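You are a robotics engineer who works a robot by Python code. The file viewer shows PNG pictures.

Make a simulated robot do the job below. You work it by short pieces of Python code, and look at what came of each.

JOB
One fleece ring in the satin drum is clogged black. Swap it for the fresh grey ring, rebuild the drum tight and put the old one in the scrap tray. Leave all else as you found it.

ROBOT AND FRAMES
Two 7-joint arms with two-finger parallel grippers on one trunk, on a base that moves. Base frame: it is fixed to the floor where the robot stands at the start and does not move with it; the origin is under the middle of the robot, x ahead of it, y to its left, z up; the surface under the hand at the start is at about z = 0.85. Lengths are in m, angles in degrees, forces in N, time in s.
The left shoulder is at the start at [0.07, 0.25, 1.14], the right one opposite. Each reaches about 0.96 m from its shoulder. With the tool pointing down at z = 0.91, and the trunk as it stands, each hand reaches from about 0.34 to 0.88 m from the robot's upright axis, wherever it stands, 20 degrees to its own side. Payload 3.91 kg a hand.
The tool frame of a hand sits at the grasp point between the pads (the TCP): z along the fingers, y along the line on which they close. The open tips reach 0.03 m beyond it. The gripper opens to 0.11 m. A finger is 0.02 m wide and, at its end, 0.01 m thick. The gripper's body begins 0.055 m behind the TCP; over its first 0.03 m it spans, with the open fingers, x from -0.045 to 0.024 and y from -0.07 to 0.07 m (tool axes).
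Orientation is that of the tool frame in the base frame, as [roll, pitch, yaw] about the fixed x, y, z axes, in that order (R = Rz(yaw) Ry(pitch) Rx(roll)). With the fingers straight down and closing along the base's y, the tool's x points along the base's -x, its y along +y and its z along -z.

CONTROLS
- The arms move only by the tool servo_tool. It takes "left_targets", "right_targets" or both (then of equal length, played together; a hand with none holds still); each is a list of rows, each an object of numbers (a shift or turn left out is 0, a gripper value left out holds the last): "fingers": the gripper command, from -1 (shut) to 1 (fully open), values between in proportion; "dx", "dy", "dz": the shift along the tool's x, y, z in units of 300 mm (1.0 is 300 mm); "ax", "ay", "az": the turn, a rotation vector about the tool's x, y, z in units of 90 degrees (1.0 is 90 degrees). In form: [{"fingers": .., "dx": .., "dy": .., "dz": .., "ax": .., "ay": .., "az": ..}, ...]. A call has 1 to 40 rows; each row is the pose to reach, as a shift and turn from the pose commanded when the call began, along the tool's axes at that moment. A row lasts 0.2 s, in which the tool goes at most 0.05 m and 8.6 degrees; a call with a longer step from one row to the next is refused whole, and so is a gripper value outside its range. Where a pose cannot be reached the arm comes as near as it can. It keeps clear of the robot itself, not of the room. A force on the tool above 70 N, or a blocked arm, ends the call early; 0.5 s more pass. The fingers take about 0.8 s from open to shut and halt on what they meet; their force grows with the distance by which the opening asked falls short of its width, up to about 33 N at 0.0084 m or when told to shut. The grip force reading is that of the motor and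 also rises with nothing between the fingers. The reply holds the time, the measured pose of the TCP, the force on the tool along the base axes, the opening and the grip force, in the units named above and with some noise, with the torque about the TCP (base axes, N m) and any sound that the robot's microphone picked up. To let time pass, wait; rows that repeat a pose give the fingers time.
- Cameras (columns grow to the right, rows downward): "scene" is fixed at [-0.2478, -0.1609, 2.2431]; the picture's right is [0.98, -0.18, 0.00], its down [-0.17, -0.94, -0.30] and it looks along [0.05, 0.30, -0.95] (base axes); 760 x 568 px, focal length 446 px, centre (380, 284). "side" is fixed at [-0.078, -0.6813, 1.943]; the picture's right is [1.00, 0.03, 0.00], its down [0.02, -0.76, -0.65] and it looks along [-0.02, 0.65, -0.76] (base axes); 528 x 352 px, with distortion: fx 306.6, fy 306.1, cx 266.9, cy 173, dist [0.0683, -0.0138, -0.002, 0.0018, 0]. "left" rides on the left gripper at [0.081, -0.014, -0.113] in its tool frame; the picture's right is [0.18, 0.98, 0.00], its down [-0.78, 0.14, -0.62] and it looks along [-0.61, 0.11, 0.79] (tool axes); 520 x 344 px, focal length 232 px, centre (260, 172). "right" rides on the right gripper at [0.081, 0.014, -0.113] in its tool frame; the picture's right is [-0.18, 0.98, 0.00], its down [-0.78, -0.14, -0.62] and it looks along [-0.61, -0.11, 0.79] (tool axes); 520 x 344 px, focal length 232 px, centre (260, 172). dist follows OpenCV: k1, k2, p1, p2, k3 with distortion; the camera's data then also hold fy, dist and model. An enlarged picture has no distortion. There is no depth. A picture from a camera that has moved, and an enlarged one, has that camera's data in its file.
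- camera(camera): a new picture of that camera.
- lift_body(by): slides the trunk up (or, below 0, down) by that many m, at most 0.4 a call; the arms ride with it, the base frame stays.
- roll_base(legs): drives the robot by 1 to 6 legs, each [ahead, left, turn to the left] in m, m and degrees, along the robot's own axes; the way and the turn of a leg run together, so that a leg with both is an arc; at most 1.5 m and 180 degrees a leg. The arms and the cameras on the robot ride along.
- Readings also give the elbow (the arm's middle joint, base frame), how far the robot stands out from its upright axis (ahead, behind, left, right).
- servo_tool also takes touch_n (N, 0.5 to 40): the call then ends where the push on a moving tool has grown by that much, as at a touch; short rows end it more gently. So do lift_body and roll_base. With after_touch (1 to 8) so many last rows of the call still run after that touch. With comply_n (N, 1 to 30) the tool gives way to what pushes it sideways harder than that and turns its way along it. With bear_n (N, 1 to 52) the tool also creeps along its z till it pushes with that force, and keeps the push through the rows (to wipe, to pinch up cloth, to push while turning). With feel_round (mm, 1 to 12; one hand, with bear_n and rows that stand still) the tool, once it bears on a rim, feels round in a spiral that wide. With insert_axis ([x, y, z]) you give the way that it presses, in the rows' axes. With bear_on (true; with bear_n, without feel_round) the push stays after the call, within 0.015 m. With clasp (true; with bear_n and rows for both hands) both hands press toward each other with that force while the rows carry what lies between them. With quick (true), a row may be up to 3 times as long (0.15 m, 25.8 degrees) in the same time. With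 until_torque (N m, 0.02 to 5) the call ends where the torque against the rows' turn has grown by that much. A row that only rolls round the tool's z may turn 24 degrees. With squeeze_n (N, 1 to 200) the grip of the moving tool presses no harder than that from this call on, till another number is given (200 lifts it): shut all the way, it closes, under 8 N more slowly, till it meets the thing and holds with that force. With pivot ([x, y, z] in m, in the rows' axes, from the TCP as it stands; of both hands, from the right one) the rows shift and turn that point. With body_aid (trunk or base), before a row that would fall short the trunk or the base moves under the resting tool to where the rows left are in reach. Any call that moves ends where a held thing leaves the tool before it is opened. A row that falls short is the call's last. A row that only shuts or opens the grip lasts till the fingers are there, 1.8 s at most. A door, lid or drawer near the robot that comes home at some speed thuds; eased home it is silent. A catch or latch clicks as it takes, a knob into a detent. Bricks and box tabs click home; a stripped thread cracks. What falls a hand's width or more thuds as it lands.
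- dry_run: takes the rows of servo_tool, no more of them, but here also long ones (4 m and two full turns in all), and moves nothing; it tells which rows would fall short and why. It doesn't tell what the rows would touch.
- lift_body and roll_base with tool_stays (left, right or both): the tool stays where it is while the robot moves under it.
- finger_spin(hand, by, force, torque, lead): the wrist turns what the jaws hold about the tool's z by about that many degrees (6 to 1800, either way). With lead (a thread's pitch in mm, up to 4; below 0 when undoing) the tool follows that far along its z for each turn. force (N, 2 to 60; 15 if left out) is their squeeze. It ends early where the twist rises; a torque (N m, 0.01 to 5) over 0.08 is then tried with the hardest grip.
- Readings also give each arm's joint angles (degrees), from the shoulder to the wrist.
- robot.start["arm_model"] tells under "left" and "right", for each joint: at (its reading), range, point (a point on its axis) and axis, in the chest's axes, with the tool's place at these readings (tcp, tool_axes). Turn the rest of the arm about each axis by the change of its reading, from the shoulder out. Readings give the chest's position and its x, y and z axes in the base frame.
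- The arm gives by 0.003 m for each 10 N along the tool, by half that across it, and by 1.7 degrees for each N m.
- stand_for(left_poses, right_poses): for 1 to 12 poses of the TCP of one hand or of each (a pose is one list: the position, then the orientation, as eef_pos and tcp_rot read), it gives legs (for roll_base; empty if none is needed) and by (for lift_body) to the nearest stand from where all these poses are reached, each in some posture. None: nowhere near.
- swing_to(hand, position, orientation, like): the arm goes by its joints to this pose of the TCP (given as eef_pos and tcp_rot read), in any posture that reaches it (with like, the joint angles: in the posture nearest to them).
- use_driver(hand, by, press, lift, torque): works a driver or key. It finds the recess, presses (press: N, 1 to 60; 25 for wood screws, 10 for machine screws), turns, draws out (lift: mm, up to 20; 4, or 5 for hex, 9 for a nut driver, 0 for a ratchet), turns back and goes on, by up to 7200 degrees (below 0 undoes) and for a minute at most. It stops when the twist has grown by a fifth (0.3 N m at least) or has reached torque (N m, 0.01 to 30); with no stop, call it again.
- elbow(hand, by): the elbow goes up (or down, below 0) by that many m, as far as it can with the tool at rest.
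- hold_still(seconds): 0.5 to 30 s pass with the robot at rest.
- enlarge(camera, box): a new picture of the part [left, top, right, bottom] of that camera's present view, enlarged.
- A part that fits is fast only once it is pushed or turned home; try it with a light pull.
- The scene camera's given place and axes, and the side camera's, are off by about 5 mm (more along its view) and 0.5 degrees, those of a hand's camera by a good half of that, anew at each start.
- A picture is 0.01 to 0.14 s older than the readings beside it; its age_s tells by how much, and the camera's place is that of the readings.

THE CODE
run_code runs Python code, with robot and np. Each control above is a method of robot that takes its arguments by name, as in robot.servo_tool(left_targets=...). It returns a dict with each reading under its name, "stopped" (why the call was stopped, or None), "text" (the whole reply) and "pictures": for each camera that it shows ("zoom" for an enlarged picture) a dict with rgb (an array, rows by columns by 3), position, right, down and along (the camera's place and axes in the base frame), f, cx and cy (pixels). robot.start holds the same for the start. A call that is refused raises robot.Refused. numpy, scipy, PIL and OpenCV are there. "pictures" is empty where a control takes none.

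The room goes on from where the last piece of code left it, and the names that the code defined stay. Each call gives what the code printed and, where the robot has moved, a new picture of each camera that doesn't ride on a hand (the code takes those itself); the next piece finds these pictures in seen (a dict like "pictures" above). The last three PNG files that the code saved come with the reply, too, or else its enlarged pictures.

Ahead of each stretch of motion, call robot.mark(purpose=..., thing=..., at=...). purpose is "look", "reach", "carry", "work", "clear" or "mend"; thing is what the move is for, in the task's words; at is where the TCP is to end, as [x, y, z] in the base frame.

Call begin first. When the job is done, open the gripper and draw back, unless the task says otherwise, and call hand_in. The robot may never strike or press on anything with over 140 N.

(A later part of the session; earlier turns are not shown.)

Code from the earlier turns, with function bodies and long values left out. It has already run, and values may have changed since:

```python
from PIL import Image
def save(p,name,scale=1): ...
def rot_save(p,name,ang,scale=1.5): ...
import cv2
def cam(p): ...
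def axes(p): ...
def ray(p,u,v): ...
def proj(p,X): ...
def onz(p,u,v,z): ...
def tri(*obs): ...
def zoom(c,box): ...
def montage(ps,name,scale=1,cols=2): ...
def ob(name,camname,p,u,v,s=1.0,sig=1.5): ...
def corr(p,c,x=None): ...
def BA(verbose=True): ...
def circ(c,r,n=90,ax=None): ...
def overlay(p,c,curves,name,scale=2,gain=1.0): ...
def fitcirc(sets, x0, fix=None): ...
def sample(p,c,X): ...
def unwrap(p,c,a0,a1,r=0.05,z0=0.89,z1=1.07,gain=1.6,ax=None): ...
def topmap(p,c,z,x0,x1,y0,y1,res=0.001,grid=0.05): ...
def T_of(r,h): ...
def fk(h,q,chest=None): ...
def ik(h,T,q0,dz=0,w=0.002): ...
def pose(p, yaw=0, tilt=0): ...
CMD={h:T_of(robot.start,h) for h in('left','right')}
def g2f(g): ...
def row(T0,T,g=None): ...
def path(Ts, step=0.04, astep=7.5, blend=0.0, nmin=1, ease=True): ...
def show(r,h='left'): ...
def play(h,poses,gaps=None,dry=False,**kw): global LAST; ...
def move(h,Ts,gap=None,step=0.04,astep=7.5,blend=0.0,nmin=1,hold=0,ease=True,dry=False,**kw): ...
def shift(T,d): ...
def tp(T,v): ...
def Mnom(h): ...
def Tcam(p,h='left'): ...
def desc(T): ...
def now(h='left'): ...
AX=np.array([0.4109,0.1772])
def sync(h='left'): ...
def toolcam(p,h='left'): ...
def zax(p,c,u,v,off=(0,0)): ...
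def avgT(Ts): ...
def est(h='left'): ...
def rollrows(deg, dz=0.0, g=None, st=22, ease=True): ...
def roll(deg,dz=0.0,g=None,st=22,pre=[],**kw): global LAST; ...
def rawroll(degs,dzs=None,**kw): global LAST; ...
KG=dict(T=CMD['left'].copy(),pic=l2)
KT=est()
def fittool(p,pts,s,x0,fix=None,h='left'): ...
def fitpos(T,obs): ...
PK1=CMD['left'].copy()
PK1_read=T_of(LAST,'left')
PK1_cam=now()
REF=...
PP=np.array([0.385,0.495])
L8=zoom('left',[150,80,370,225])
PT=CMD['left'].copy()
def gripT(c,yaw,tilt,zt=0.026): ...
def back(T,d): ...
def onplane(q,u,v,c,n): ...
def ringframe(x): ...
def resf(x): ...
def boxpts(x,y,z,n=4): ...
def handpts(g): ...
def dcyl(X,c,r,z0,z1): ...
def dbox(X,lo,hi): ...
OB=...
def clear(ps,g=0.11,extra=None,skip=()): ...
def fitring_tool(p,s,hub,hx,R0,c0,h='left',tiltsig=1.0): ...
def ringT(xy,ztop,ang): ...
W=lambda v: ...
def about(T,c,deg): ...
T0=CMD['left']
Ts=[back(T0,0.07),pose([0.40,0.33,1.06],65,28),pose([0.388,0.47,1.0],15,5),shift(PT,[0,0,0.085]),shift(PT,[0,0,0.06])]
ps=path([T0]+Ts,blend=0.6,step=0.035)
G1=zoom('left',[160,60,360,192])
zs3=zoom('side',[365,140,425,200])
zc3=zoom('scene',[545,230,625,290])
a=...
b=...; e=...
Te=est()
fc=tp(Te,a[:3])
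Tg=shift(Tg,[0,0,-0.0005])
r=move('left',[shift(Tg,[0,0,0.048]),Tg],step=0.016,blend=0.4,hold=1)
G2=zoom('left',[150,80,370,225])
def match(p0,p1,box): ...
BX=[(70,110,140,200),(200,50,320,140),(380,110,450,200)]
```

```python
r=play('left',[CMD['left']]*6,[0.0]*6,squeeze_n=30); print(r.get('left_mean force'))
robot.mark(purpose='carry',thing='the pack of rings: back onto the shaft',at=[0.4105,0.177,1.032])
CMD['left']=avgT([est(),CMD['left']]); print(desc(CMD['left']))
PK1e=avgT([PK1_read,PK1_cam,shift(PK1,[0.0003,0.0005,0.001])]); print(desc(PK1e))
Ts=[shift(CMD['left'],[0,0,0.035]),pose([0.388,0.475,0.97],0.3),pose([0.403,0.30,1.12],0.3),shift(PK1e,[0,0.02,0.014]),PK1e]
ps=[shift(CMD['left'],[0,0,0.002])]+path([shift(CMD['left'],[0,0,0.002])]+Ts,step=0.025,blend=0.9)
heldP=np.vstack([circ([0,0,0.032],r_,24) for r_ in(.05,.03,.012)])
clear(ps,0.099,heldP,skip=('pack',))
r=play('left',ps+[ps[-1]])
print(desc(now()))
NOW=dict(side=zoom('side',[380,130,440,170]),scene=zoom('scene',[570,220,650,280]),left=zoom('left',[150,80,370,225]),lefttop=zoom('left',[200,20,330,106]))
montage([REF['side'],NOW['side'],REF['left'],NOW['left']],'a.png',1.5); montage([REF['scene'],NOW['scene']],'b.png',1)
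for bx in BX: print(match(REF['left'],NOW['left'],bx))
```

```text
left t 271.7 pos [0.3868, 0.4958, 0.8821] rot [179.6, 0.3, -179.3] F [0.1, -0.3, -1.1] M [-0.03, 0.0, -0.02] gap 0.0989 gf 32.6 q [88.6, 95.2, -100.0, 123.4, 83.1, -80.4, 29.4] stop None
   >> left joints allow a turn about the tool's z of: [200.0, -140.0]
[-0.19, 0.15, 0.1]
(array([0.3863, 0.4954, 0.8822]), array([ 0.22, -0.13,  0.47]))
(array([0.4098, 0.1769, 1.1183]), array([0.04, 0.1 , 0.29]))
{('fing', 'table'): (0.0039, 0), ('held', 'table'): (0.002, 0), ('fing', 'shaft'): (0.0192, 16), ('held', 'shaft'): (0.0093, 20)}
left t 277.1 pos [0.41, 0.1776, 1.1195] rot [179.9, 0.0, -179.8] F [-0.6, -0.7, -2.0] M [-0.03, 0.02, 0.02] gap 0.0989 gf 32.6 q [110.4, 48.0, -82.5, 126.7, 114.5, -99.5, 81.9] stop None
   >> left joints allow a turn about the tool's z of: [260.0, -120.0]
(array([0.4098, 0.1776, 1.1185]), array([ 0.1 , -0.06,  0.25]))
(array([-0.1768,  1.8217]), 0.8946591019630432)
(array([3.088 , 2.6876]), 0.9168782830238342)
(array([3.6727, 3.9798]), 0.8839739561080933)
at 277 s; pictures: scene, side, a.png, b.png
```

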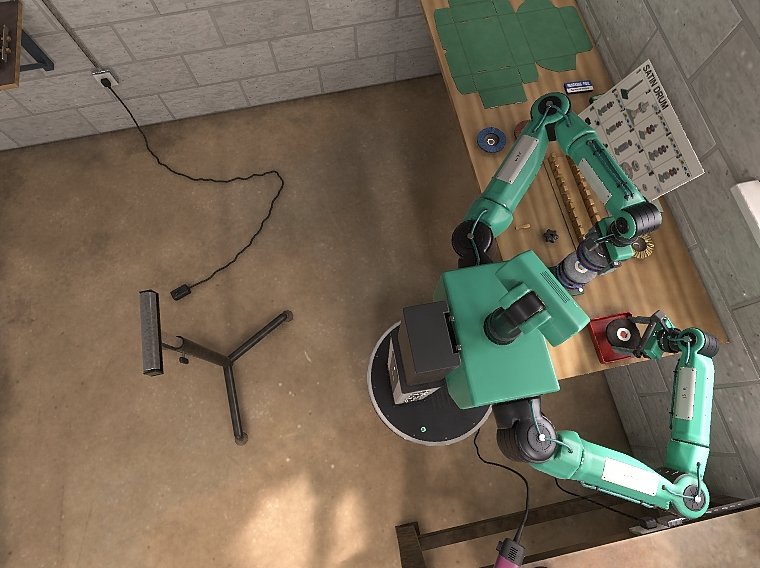

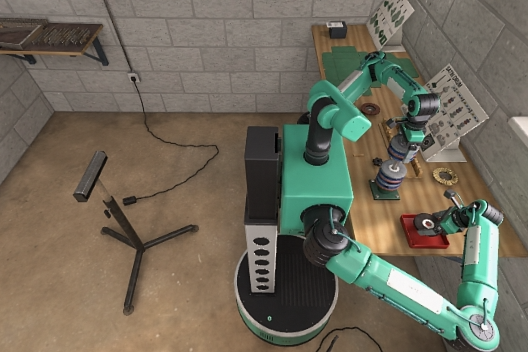

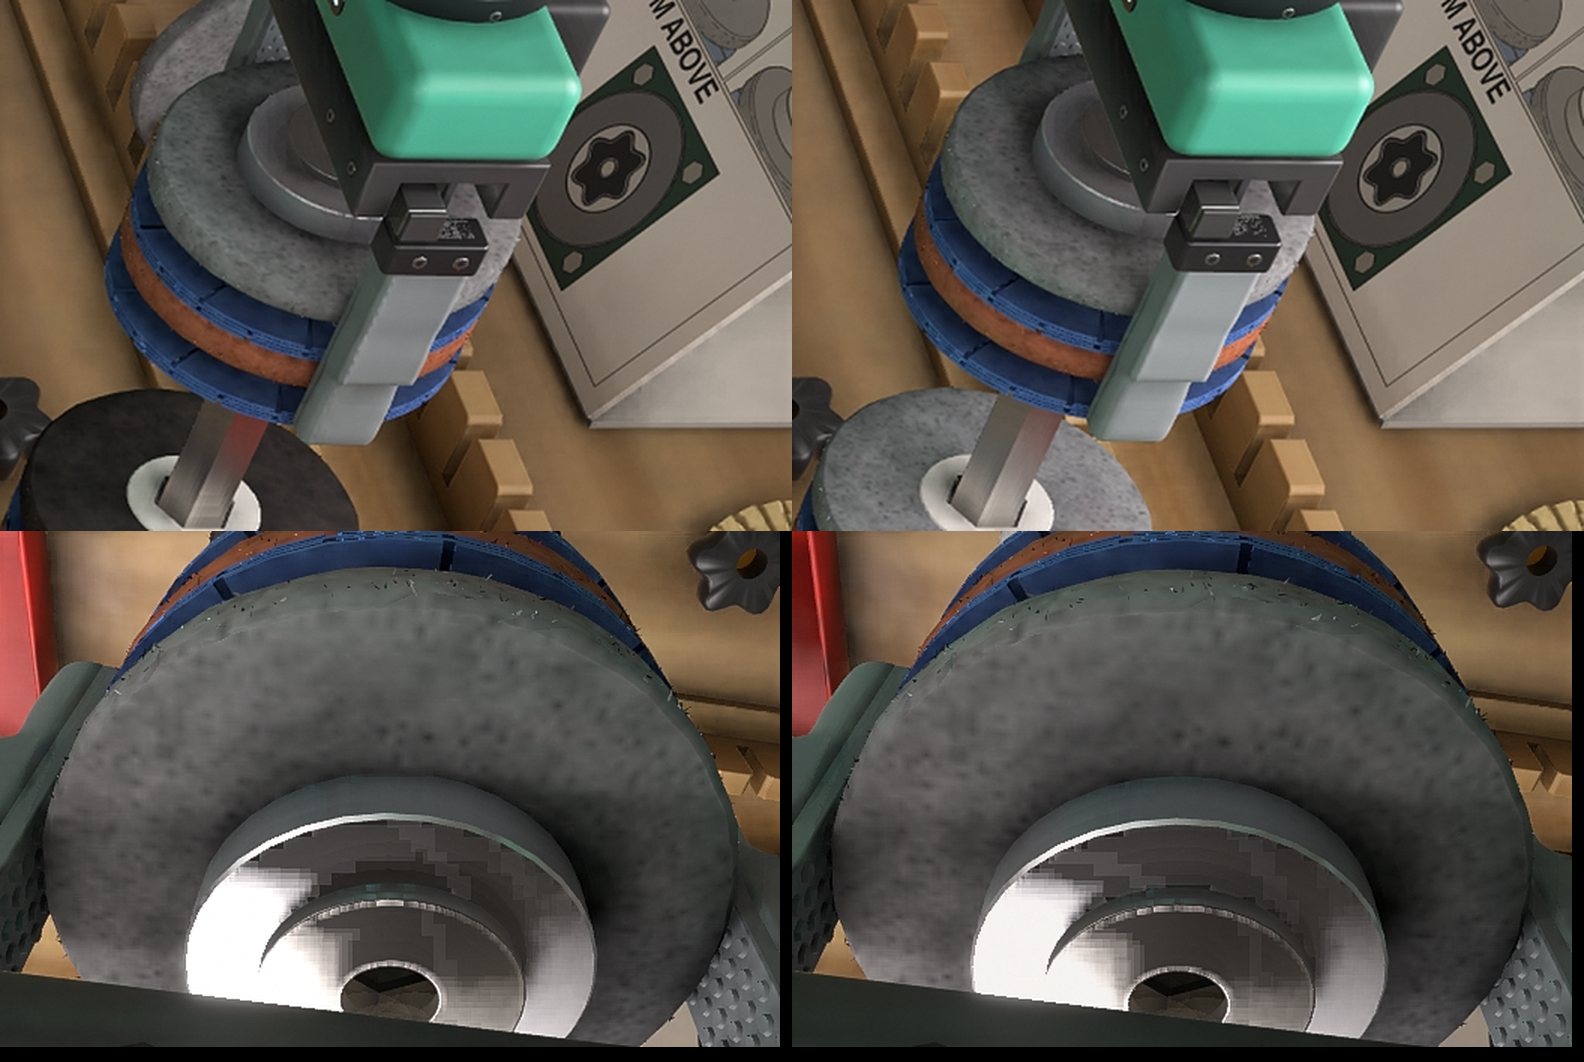

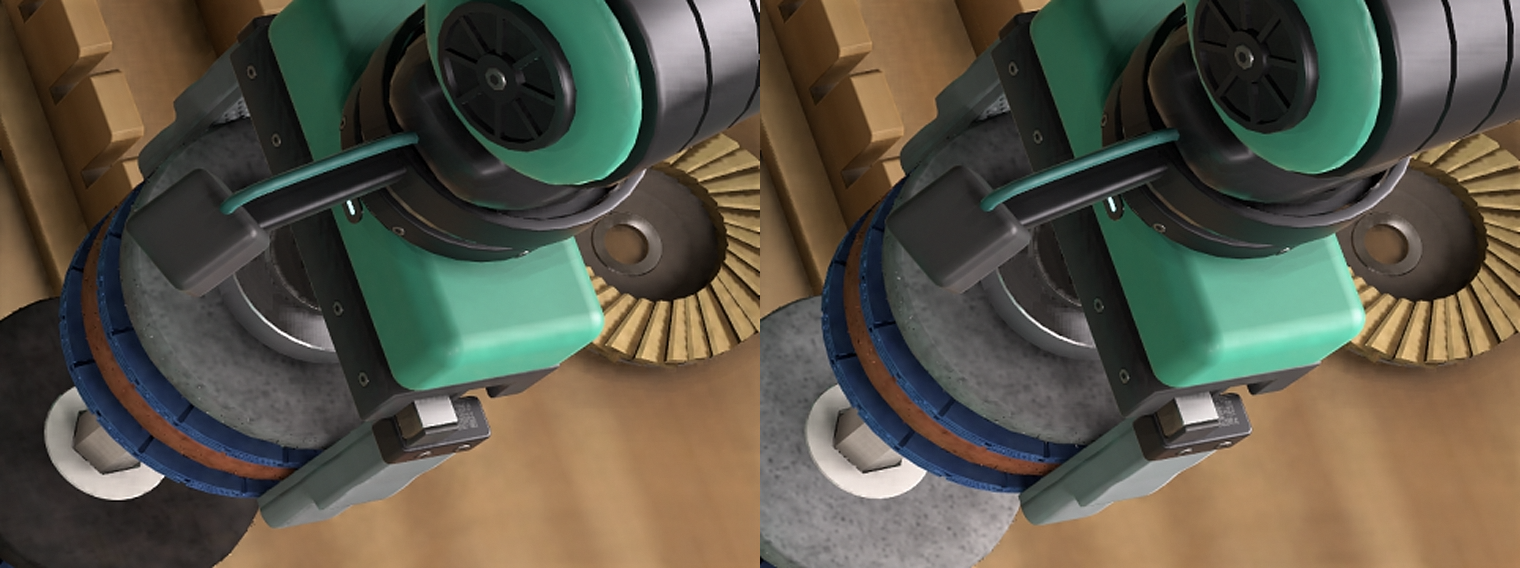

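```python
def offs(items):
    A=[];b=[]
    for c,bx,X in items:
        d,sc=match(REF[c],NOW[c],bx); q=corr(REF[c],c); J=np.stack([(proj(q,X+e*1e-3)-proj(q,X))[0] for e in np.eye(3)],1); A.append(J);b.append(d); print(c,d,sc)
    A=np.vstack(A);b=np.concatenate(b); x=np.linalg.lstsq(A,b,rcond=None)[0]; print('mm',x,'res',A@x-b); return x
print('static',match(REF['side'],NOW['side'],(360,80,470,170)),match(REF['scene'],NOW['scene'],(600,290,740,370)))
d1=offs([('side',(90,215,195,262),np.array([.39,.14,1.1])),('scene',(105,340,200,450),np.array([.38,.14,1.1]))])
d2=offs([('side',(115,140,210,200),np.array([.39,.15,1.137])),('scene',(150,310,260,410),np.array([.38,.15,1.137]))])
d3=offs([('side',(250,120,340,190),np.array([.41,.11,1.18])),('scene',(340,340,480,450),np.array([.40,.12,1.18]))])
```

```text
static (array([-0.1413, -0.1703]), 0.9747443199157715) (array([0.0144, 0.0034]), 0.9949221611022949)
side [-1.2539 -5.6415] 0.8700894713401794
scene [ 1.3618 -6.3921] 0.9372308850288391
mm [-0.5907  1.1174  2.4928] res [ 1.0642 -0.3526 -0.7089  0.2354]
side [ 0.6735 -4.9543] 0.9530004858970642
scene [ 1.466  -6.4526] 0.9300805330276489
mm [0.112  1.3281 1.5902] res [ 0.0229 -0.0077 -0.0152  0.005 ]
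side [ 0.4582 -2.3006] 0.9373049139976501
scene [ 0.9377 -2.9054] 0.9719948172569275
mm [0.0802 0.5576 0.7254] res [ 0.0015 -0.0005 -0.001   0.0003]
at 277 s; pictures: none, as the robot has not moved
```

```python
TA=shift(CMD['left'],[0,-0.0009,0])
ps=[shift(TA,[0,0,-z]) for z in [0.002]+list(np.arange(0.006,0.0821,0.004))+[0.084,0.0855,0.087,0.0885,0.09]]
r=play('left',ps,touch_n=5)
print(desc(now()))
G3=zoom('left',[150,80,370,225]); save(G3,'a.png',2)
s12=zoom('side',[375,145,425,195]); save(s12,'b.png',2.5)
```

```text
left t 282.9 pos [0.4093, 0.1759, 1.0316] rot [179.9, 0.0, -179.8] F [-0.2, 0.8, -2.5] M [0.01, 0.04, -0.01] gap 0.0989 gf 33.1 q [101.8, 49.1, -88.2, 131.6, 102.7, -92.9, 83.2] stop stopped in row 26 (left hand): the force on the tool changed by as much as was asked; the commanded pose now lies on the row's line, as far along as the tool got
   >> left joints allow a turn about the tool's z of: [250.0, -90.0] | stopped in row 26 (left hand): the force on the tool changed by as much as was asked; the commanded pose now lies on the row's line, as far along as the tool got
(array([0.41  , 0.1761, 1.0312]), array([0.03, 0.02, 0.15]))
at 283 s; pictures: scene, side, a.png, b.png
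```

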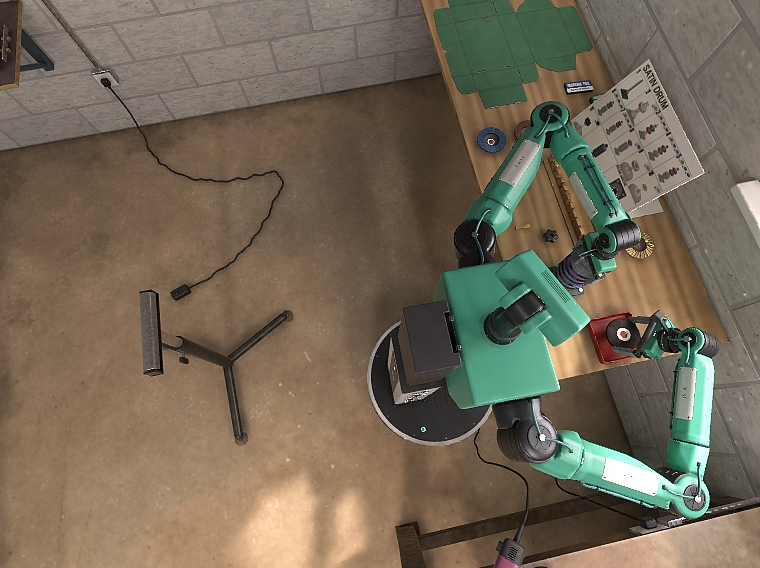

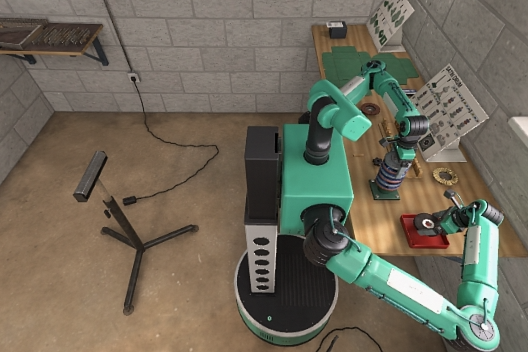

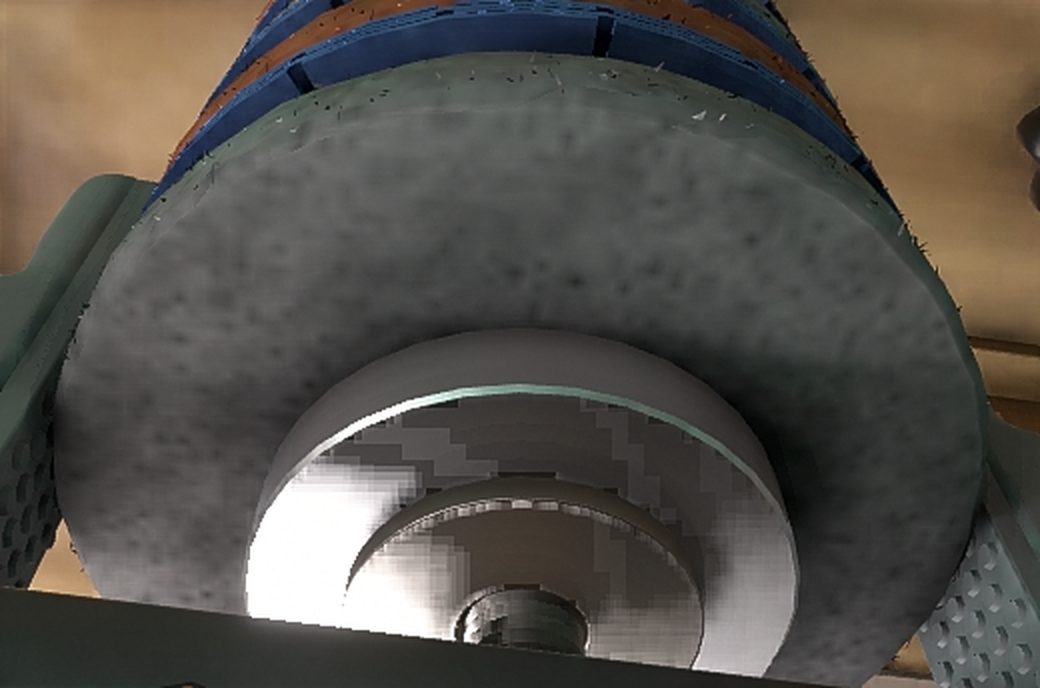

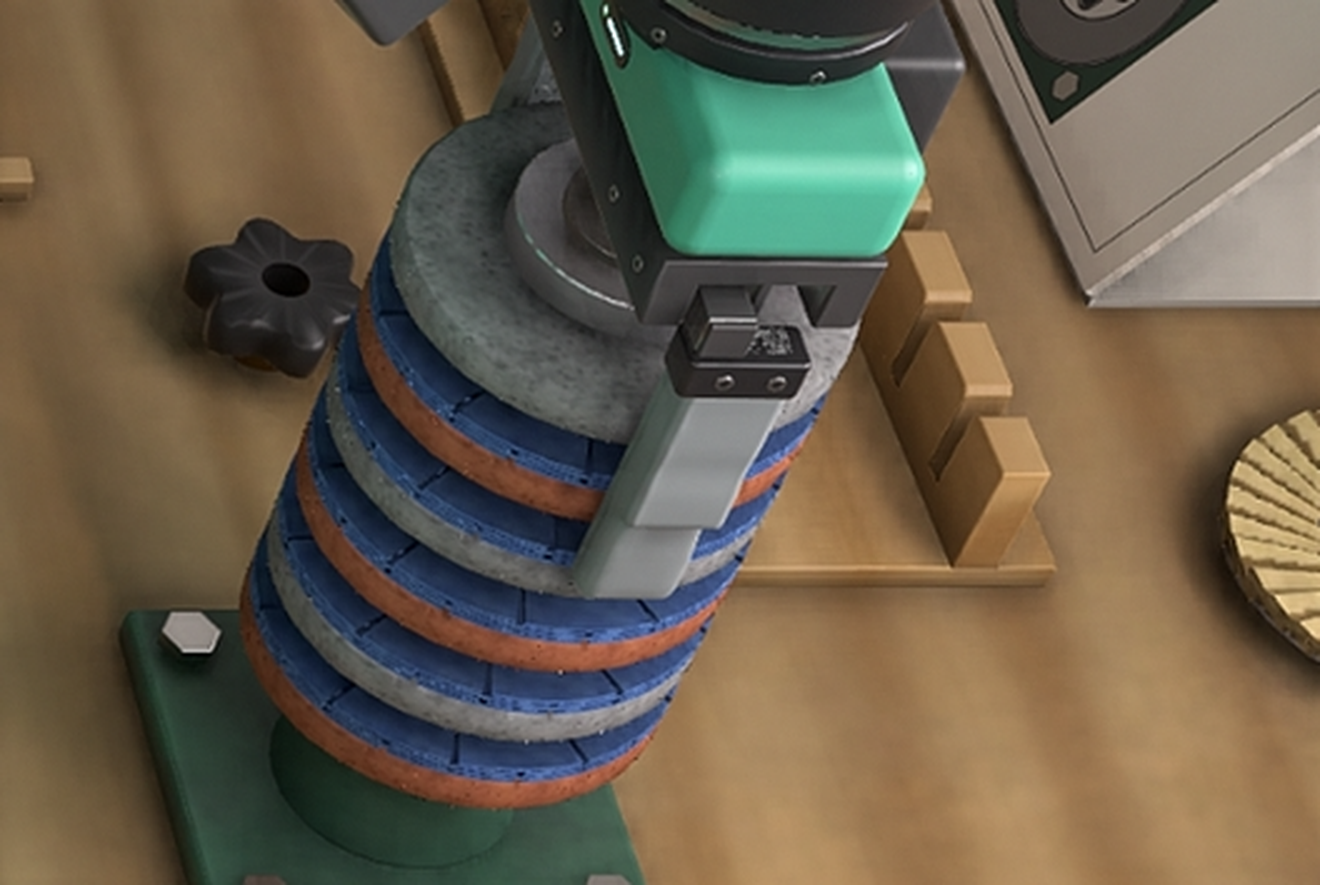

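```python
CMD['left']=avgT([est(),shift(TA,[0,0,-0.0875])]); T0=CMD['left'].copy(); print(desc(T0))
robot.mark(purpose='clear',thing='the pack of rings',at=[0.41,0.177,1.125])
r=play('left',[T0]*2,[0.11,0.11])
OB['drum']=lambda X:np.minimum(dcyl(X,AX,.05,.85,1.052),dcyl(X,AX,.028,.85,1.065)); OB.pop('pack')
KX=KT[:2,3]
robot.mark(purpose='reach',thing='star knob on the bench',at=[*KX,0.887])
Ts=[shift(T0,[0,0,0.07]),pose([0.411,0.20,1.135],3),pose([0.414,0.335,1.12],22),pose([*KX,1.0],30),pose([*KX,0.925],30)]
ps=[shift(T0,[0,0,z]) for z in(0.006,0.02)]+path([shift(T0,[0,0,0.02])]+Ts,blend=0.55,step=0.032)[1:]
print(np.array([p[:3,3] for p in ps]))
k=[i for i,p in enumerate(ps) if p[1,3]>0.29][0]
clear(ps[:k]); clear(ps[k:]+[pose([*KX,0.887],30)],0.11)
r=play('left',ps,[0.11]*k+[0.066]*(len(ps)-k))
print(desc(now()),r['left_elbow'])
K1=zoom('left',[200,90,320,170]); save(K1,'a.png',2)
zs3=zoom('side',[365,140,425,200]); zc3=zoom('scene',[545,230,625,290]); save(zoom('side',[375,140,420,185]),'c.png',2)
Image.fromarray(np.hstack([unwrap(zs3,'side',-160,-80,z0=0.95),unwrap(zc3,'scene',-180,-100,z0=0.95)])).save('b.png')
```

```text
(array([0.4097, 0.176 , 1.0311]), array([0.05, 0.05, 0.23]))
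left t 283.4 pos [0.4093, 0.1755, 1.0318] rot [180.0, 0.0, -179.8] F [-0.2, -0.8, 0.1] M [-0.05, -0.01, 0.02] gap 0.11 gf 0.0 q [101.8, 49.0, -88.1, 131.5, 102.8, -92.9, 83.1] stop None
   >> left joints allow a turn about the tool's z of: [250.0, -90.0]
[[0.4097 0.176  1.0371]
 [0.4097 0.176  1.0511]
 [0.4098 0.1767 1.0811]
 [0.4101 0.1838 1.1087]
 [0.4109 0.2022 1.1281]
 [0.4116 0.2291 1.1315]
 [0.4123 0.2589 1.1285]
 [0.413  0.2889 1.1251]
 [0.4136 0.3172 1.1203]
 [0.414  0.3328 1.1041]
 [0.414  0.3347 1.0758]
 [0.4141 0.3345 1.0457]
 [0.4141 0.3343 1.0155]
 [0.4141 0.3342 0.9853]
 [0.4141 0.3342 0.9552]
 [0.4141 0.3342 0.9341]
 [0.4141 0.3342 0.925 ]]
{('fing', 'drum'): (0.0039, 1), ('body', 'shaft'): (0.0151, 0), ('body', 'drum'): (0.0271, 0), ('fing', 'shaft'): (0.0215, 6)}
{('fing', 'knob'): (0.0288, 9), ('fing', 'table'): (0.007, 9)}
left t 287.4 pos [0.4142, 0.3353, 0.9245] rot [-179.9, -0.2, -150.1] F [-0.1, -0.1, 0.4] M [-0.01, 0.0, 0.03] gap 0.0657 gf 0.0 q [89.2, 75.4, -94.3, 131.8, 86.5, -86.3, 86.4] stop None
   >> left joints allow a turn about the tool's z of: [250.0, -80.0]
(array([0.4137, 0.3369, 0.9241]), array([-0.08,  0.24, 29.92])) [0.1919, 0.6321, 1.1358]
at 287 s; pictures: scene, side, a.png, c.png, b.png
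```

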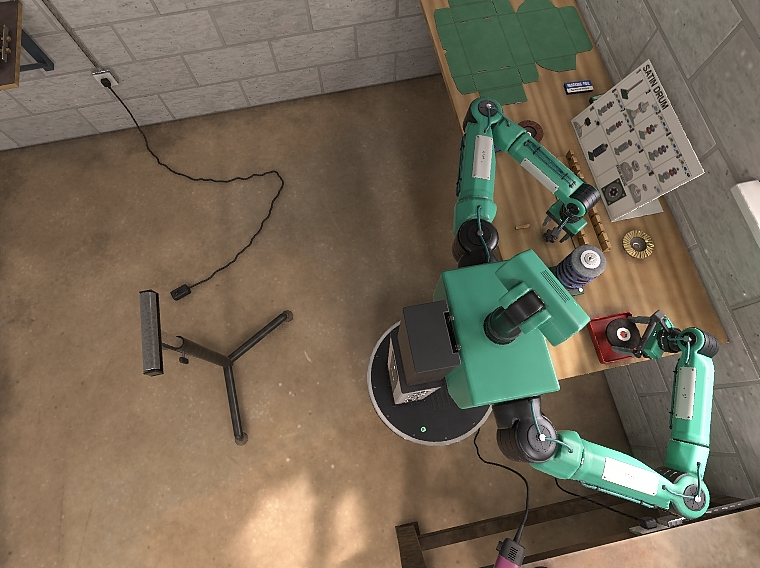

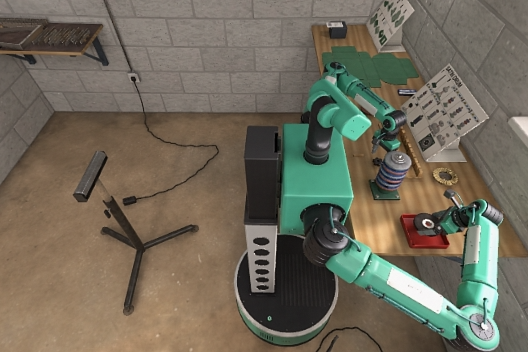

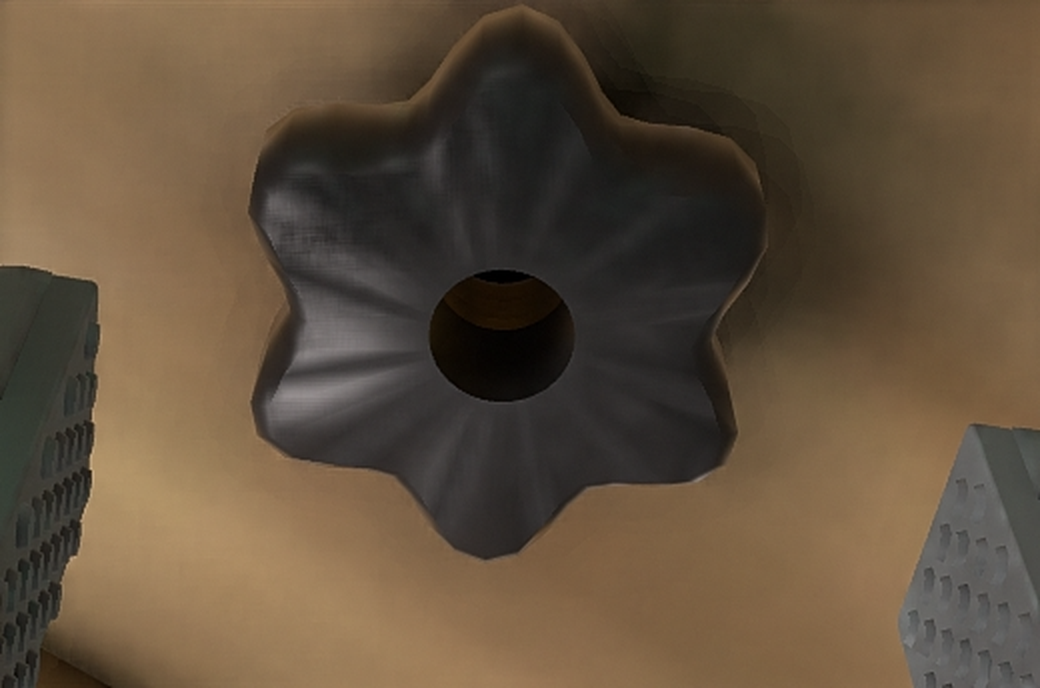

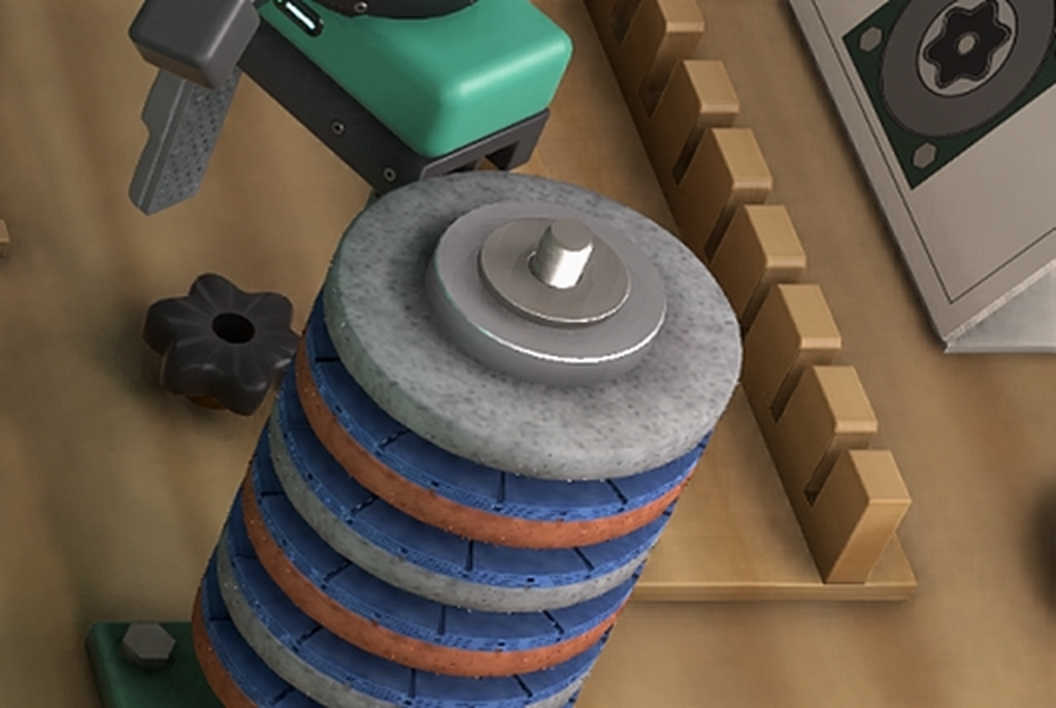

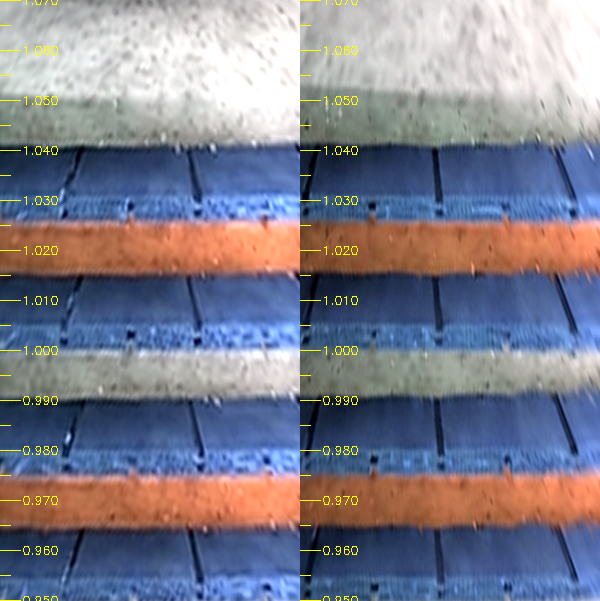

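```python
def knobpos(p,s,uL,uR,vc,vL=None,vR=None,dia=0.0126):
    tc=toolcam(p); w=lambda z:np.linalg.norm(onz(tc,uL/s,vc/s,z)-onz(tc,uR/s,vc/s,z))
    z=0.02+(dia-w(0.02))/(w(0.03)-w(0.02))*0.01; return onz(tc,(uL+uR)/2/s,vc/s,z)
print(knobpos(K1,2,429.5,574.5,336),knobpos(KG['pic'],1.3,977-686,1073-686,244))
Te=est(); kt=onz(toolcam(K1),502/2,336/2,Te[2,3]-(KT[2,3]-0.0136)); print(kt)
angs=[]
for uv in [(522,5),(762,190),(730,450),(488,560),(254,425),(262,150)]:
    X=onz(toolcam(K1),uv[0]/2,uv[1]/2,kt[2]+0.005)-kt; angs.append(np.degrees(np.arctan2(X[1],X[0])))
da=np.mean([(a+30)%60-30 for a in angs]); print(np.round(angs,1),da)
KW=tp(Te,kt); print(KW)
```

```text
[ 0.0007 -0.0021  0.0502] [ 0.0015 -0.0005  0.0125]
[ 0.0004 -0.002   0.0508]
[  -6.6   53.   113.9  173.1 -127.1  -64. ] -6.280177580825311
[0.4145 0.334  0.8735]
at 287 s; pictures: none, as the robot has not moved
```

```python
CMD['left']=Te.copy()
Tk=pose([KW[0],KW[1],0.8862],36.2)
r=move('left',Tk,0.062,step=0.014,hold=1)
r=play('left',[Tk]*6,[0.0]*6,squeeze_n=18); print(r.get('left_mean force'),desc(now()))
K2=zoom('left',[200,105,320,200]); save(K2,'a.png',2)
```

```text
left t 289.0 pos [0.4155, 0.3331, 0.887] rot [179.9, 0.2, -143.7] F [0.6, -0.8, -0.1] M [0.04, -0.01, -0.02] gap 0.0615 gf 0.0 q [87.3, 74.1, -99.0, 131.0, 81.4, -81.9, 94.0] stop None
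   >> left joints allow a turn about the tool's z of: [260.0, -70.0]
left t 291.2 pos [0.4139, 0.3322, 0.8872] rot [179.9, -0.1, -143.6] F [-0.3, 0.1, 0.4] M [-0.03, -0.03, 0.01] gap 0.0436 gf 15.9 q [87.2, 74.2, -99.0, 131.0, 81.7, -81.8, 93.8] stop None
   >> left joints allow a turn about the tool's z of: [260.0, -70.0]
[0.0, -0.19, 0.18] (array([0.4139, 0.3349, 0.8864]), array([ 0.17,  0.14, 36.22]))
at 291 s; pictures: scene, side, a.png
```

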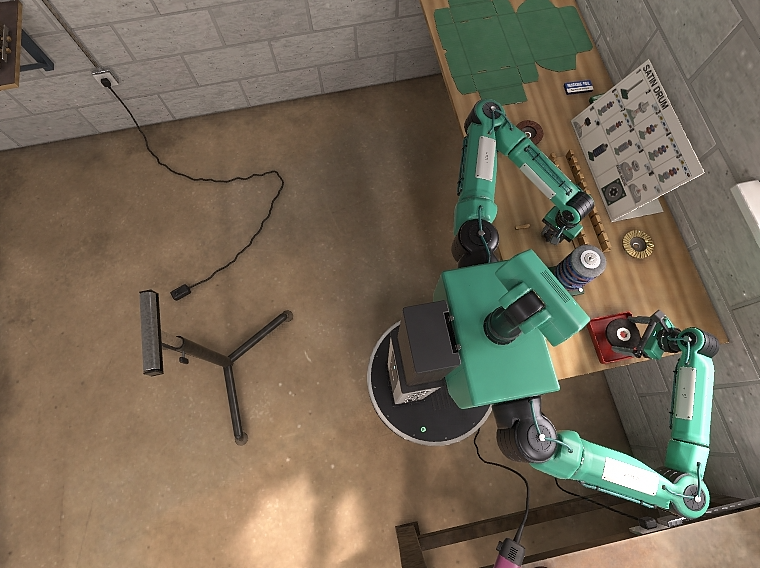

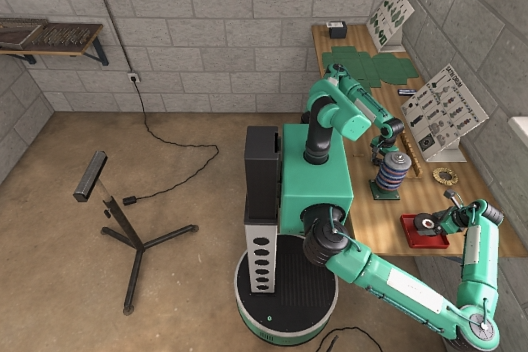

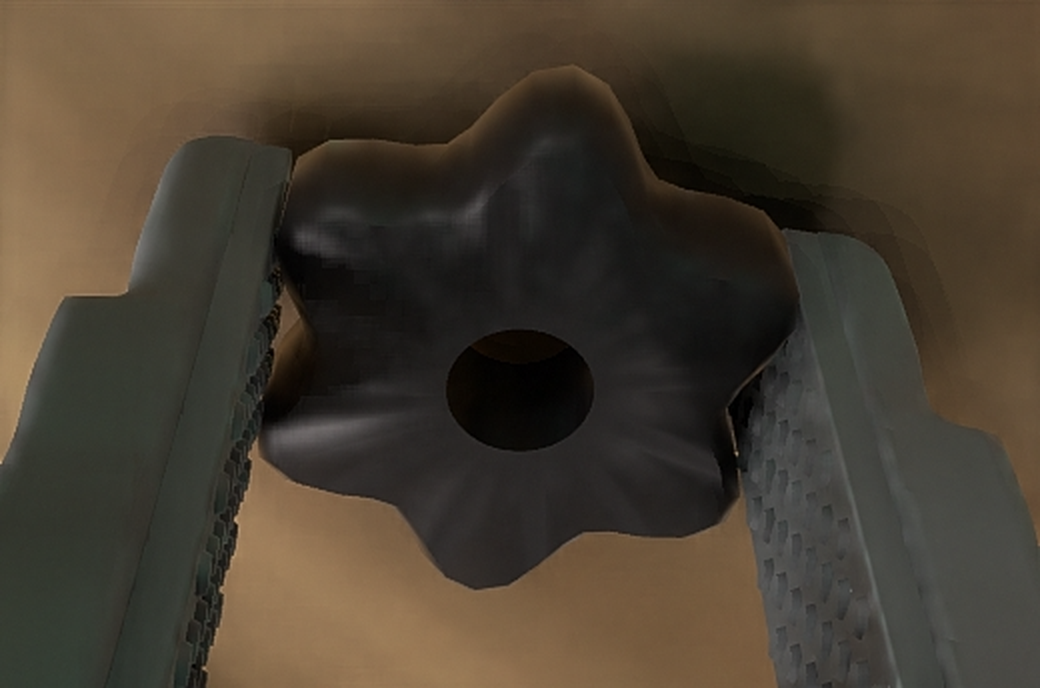

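```python
KN=knobpos(K2,2,446,594,390); print(KN,onz(toolcam(K2),520/2,390/2,0.013))
robot.mark(purpose='carry',thing='star knob: back onto the stud',at=[*AX,1.109])
Ts=[shift(Tk,[0,0,0.06]),pose([0.414,0.325,1.07],50),pose([0.412,0.26,1.135],62),pose([0.411,0.19,1.135],72),pose([*AX,1.122],75)]
ps=path([CMD['left']]+Ts,blend=0.7,step=0.035)
OB.pop('knob'); clear(ps,0.044,np.vstack([circ([0,0,.038],.012,12),circ([0,0,.026],.026,12)]))
play('left',ps,dry=True)
r=play('left',ps); print(desc(now()),r['left_elbow'])
```

```text
[ 0.0007 -0.0005  0.0115] [-0.0004 -0.0003  0.013 ]
{('fing', 'table'): (0.0161, 0), ('held', 'table'): (0.0081, 0), ('fing', 'shaft'): (0.0188, 12), ('held', 'shaft'): (0.0071, 12), ('held', 'drum'): (0.019, 12), ('fing', 'drum'): (0.027, 12)}
every row is in reach
left t 294.2 pos [0.4127, 0.1737, 1.123] rot [180.0, 0.4, -105.0] F [0.2, 0.0, -0.4] M [-0.01, 0.0, 0.0] gap 0.0436 gf 15.2 q [114.1, 47.4, -86.7, 126.0, 115.3, -97.5, 155.7] stop None
   >> left joints allow a turn about the tool's z of: [330.0, -20.0]
(array([0.4122, 0.1763, 1.1213]), array([ 0.03, -0.47, 74.87])) [0.3316, 0.5287, 1.2592]
at 294 s; pictures: scene, side
```

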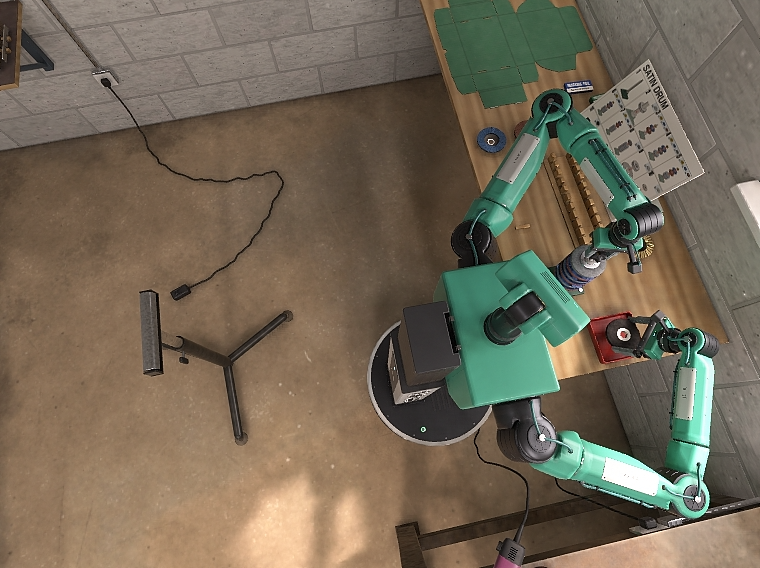

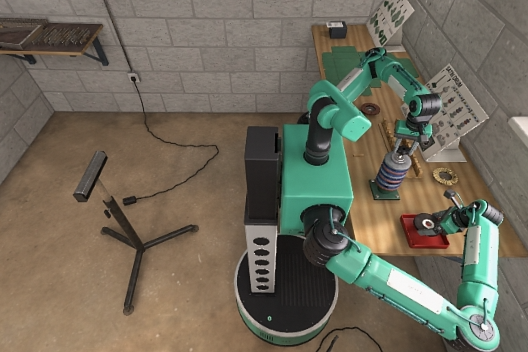

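```python
r=robot.elbow(hand='left',by=0.11); LAST=r; show(r); print(r['left_elbow'],desc(now()))
K3=zoom('left',[190,70,330,190]); save(K3,'a.png',2)
s13=zoom('side',[385,140,420,170]); save(s13,'b.png',2.5)
c13=zoom('scene',[575,232,625,275]); save(c13,'c.png',1.5)
```

```text
left t 295.5 pos [0.4118, 0.1742, 1.1221] rot [-179.9, 0.3, -105.0] F [0.0, 0.5, -0.9] M [0.01, -0.02, -0.01] gap 0.0436 gf 15.6 q [140.2, 43.6, -116.9, 126.0, 124.1, -79.9, 145.7] stop None
[0.2723, 0.5112, 1.3693] (array([0.4123, 0.1749, 1.1221]), array([ 0.01, -0.47, 74.87]))
at 296 s; pictures: scene, side, a.png, b.png, c.png
```

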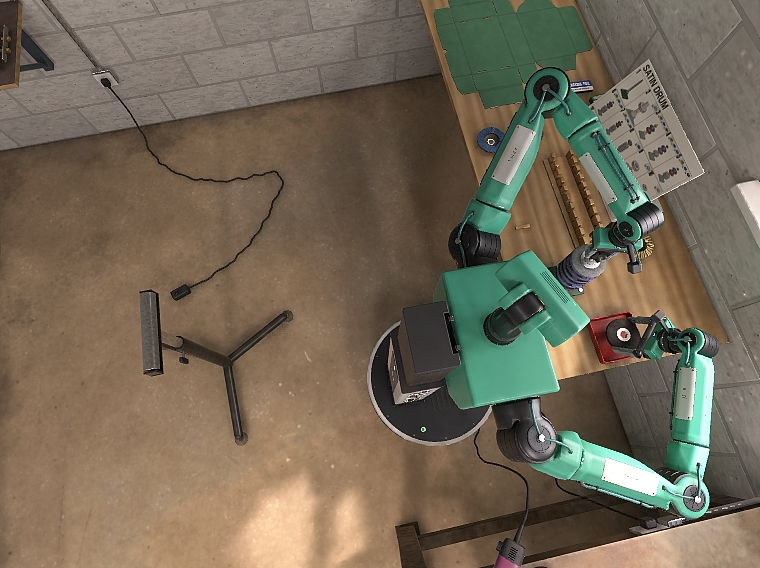

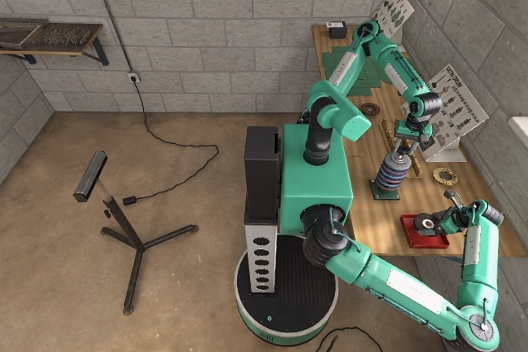

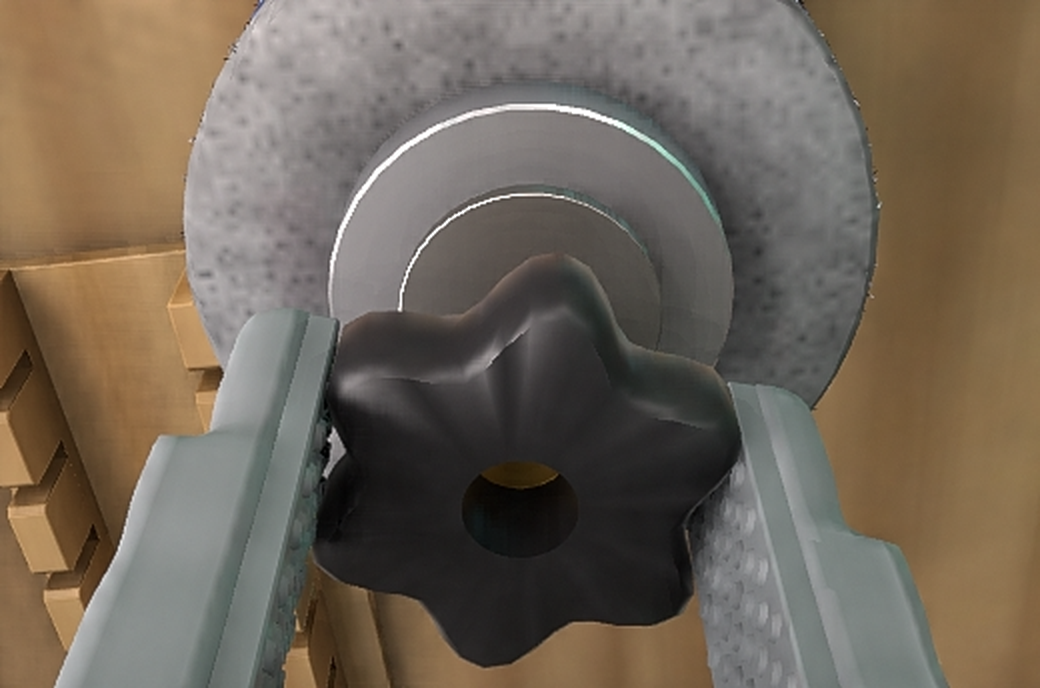

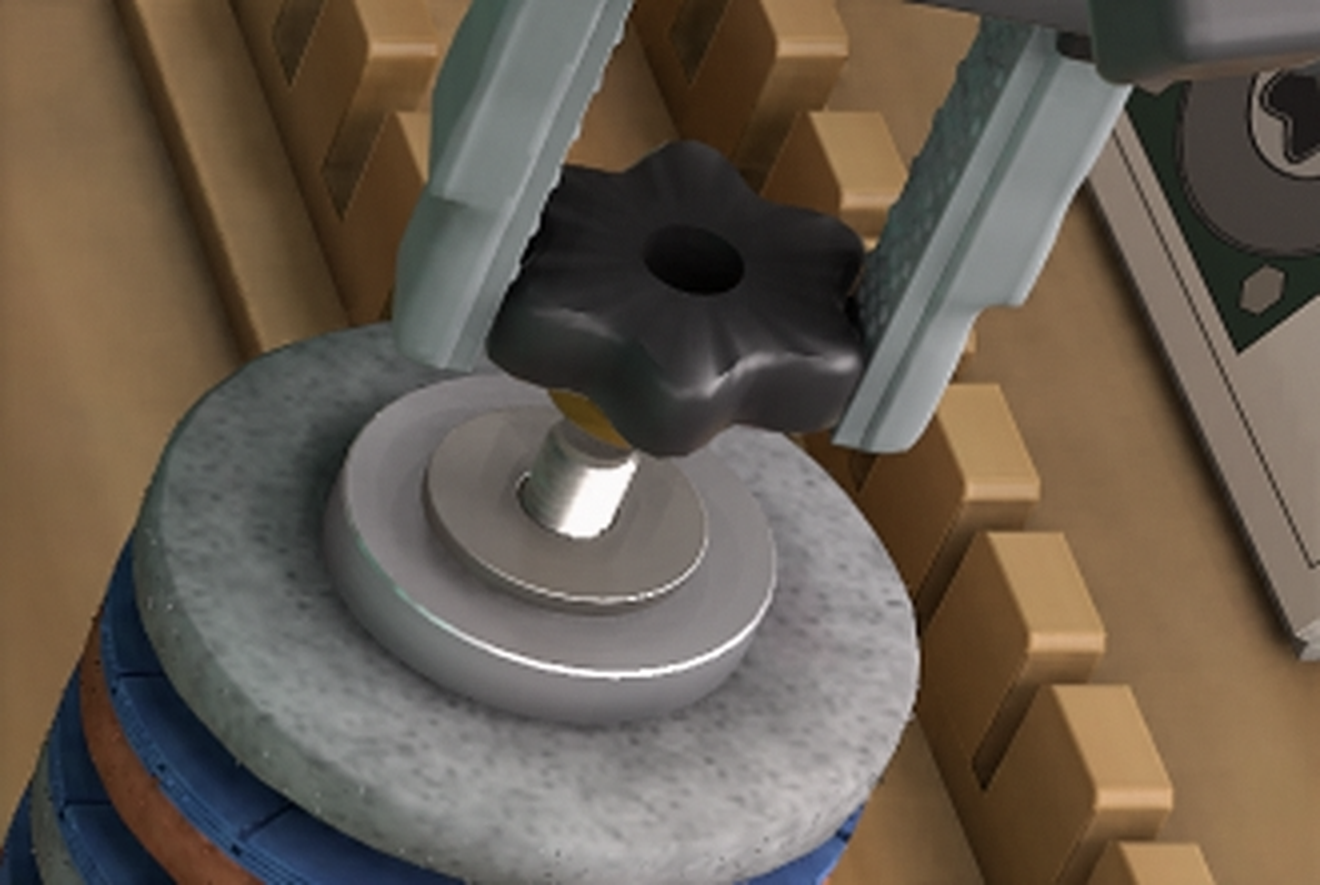

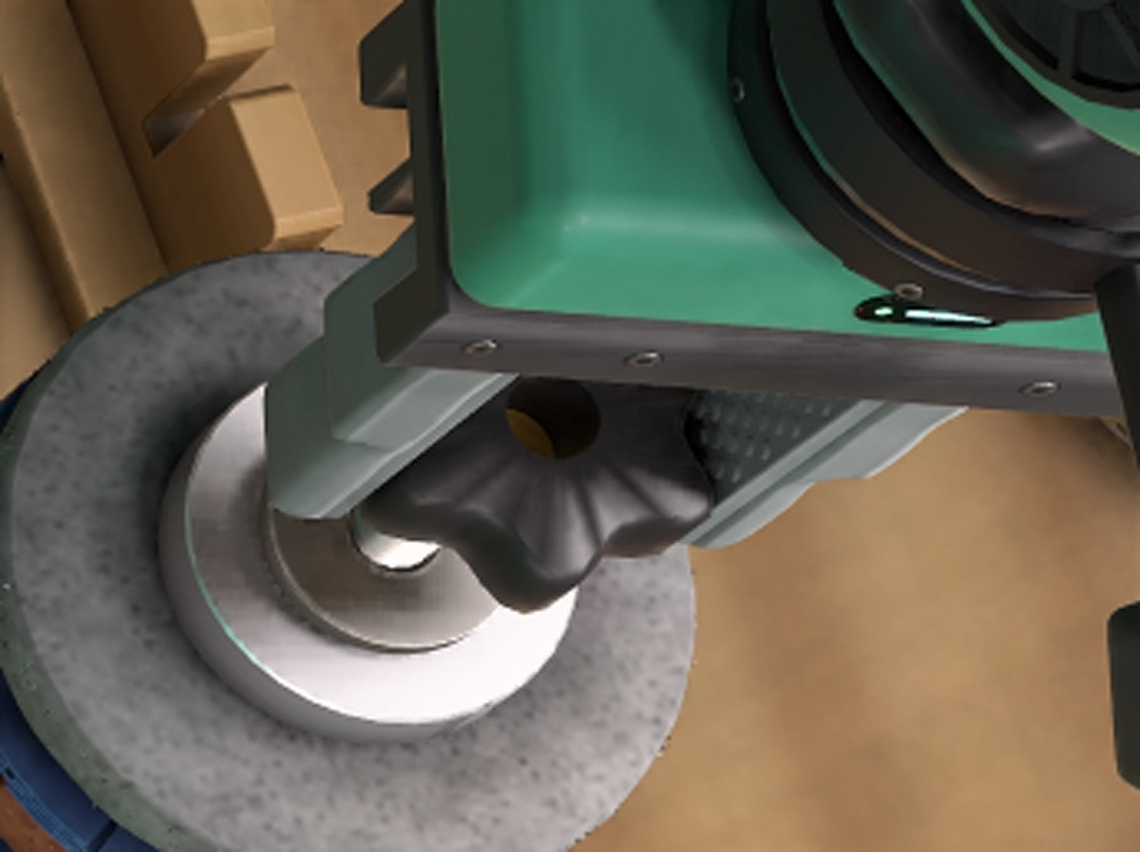

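```python
Xk,e=tri((corr(s13,'side'),694/2.5,260/2.5),(corr(c13,'scene'),553/1.5,416/1.5)); print('knob hole',Xk,e,'shift by fixed cams',np.array([0.4108,0.1773])-Xk[:2])
Te=est(); print(desc(Te))
a,e=fittool(K3,[(329,290),(345,215),(385,160),(450,119),(530,104),(610,120),(680,165),(720,225),(733,290),(725,345)],2,[0,0,.06,.0276],{3:.0276});print(a,e)
b,e=fittool(K3,[(399,300),(410,255),(455,212),(530,194),(600,210),(645,250),(661,300)],2,[0,0,.06,.018],{2:a[2]-.0028});print(b,e)
kn=np.array([0.0,-0.0004,0.0124]); print('shift by hand cam',Te[:3,:3]@(a[:3]-kn),Te[:3,:3]@(b[:3]-kn))
```

```text
knob hole [0.412  0.1761 1.1102] [0.0, 0.0] shift by fixed cams [-0.0012  0.0012]
(array([0.412 , 0.1746, 1.1221]), array([-0.05, -0.38, 74.93]))
[0.0005 0.001  0.0604 0.0276] [-0.18  0.06  0.12  0.09  0.02 -0.13 -0.06 -0.04 -0.01  0.12 -0.  ]
[0.0001 0.0009 0.0576 0.018 ] [-0.24  0.32  0.09 -0.3   0.    0.2  -0.07 -0.  ]
shift by hand cam [-0.0013  0.0001 -0.048 ] [-0.0012  0.0005 -0.0452]
at 296 s; pictures: none, as the robot has not moved
```

```python
CMD['left']=Te.copy()
TA=pose(Te[:3,3]+[-0.0012,0.0009,0],75)
ps=[shift(TA,[0,0,-z]) for z in [0.001,0.003,0.005,0.007,0.009,0.011,0.013,0.0145,0.016,0.0175]]
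r=play('left',ps,touch_n=4); print(desc(now()))
s14=zoom('side',[385,140,420,170]); save(s14,'a.png',2.5)
```

```text
left t 297.7 pos [0.4114, 0.1757, 1.1095] rot [-179.8, 0.1, -104.6] F [3.1, 1.3, 0.3] M [0.04, -0.11, -0.03] gap 0.0436 gf 15.9 q [139.1, 44.1, -117.3, 127.4, 122.6, -78.5, 146.9] stop stopped in row 8 (left hand): the force on the tool changed by as much as was asked; the commanded pose now lies on the row's line, as far along as the tool got
   >> left joints allow a turn about the tool's z of: [330.0, -40.0] | stopped in row 8 (left hand): the force on the tool changed by as much as was asked; the commanded pose now lies on the row's line, as far along as the tool got
(array([0.4104, 0.177 , 1.1096]), array([-0.22,  0.07, 75.42]))
at 298 s; pictures: scene, side, a.png
```

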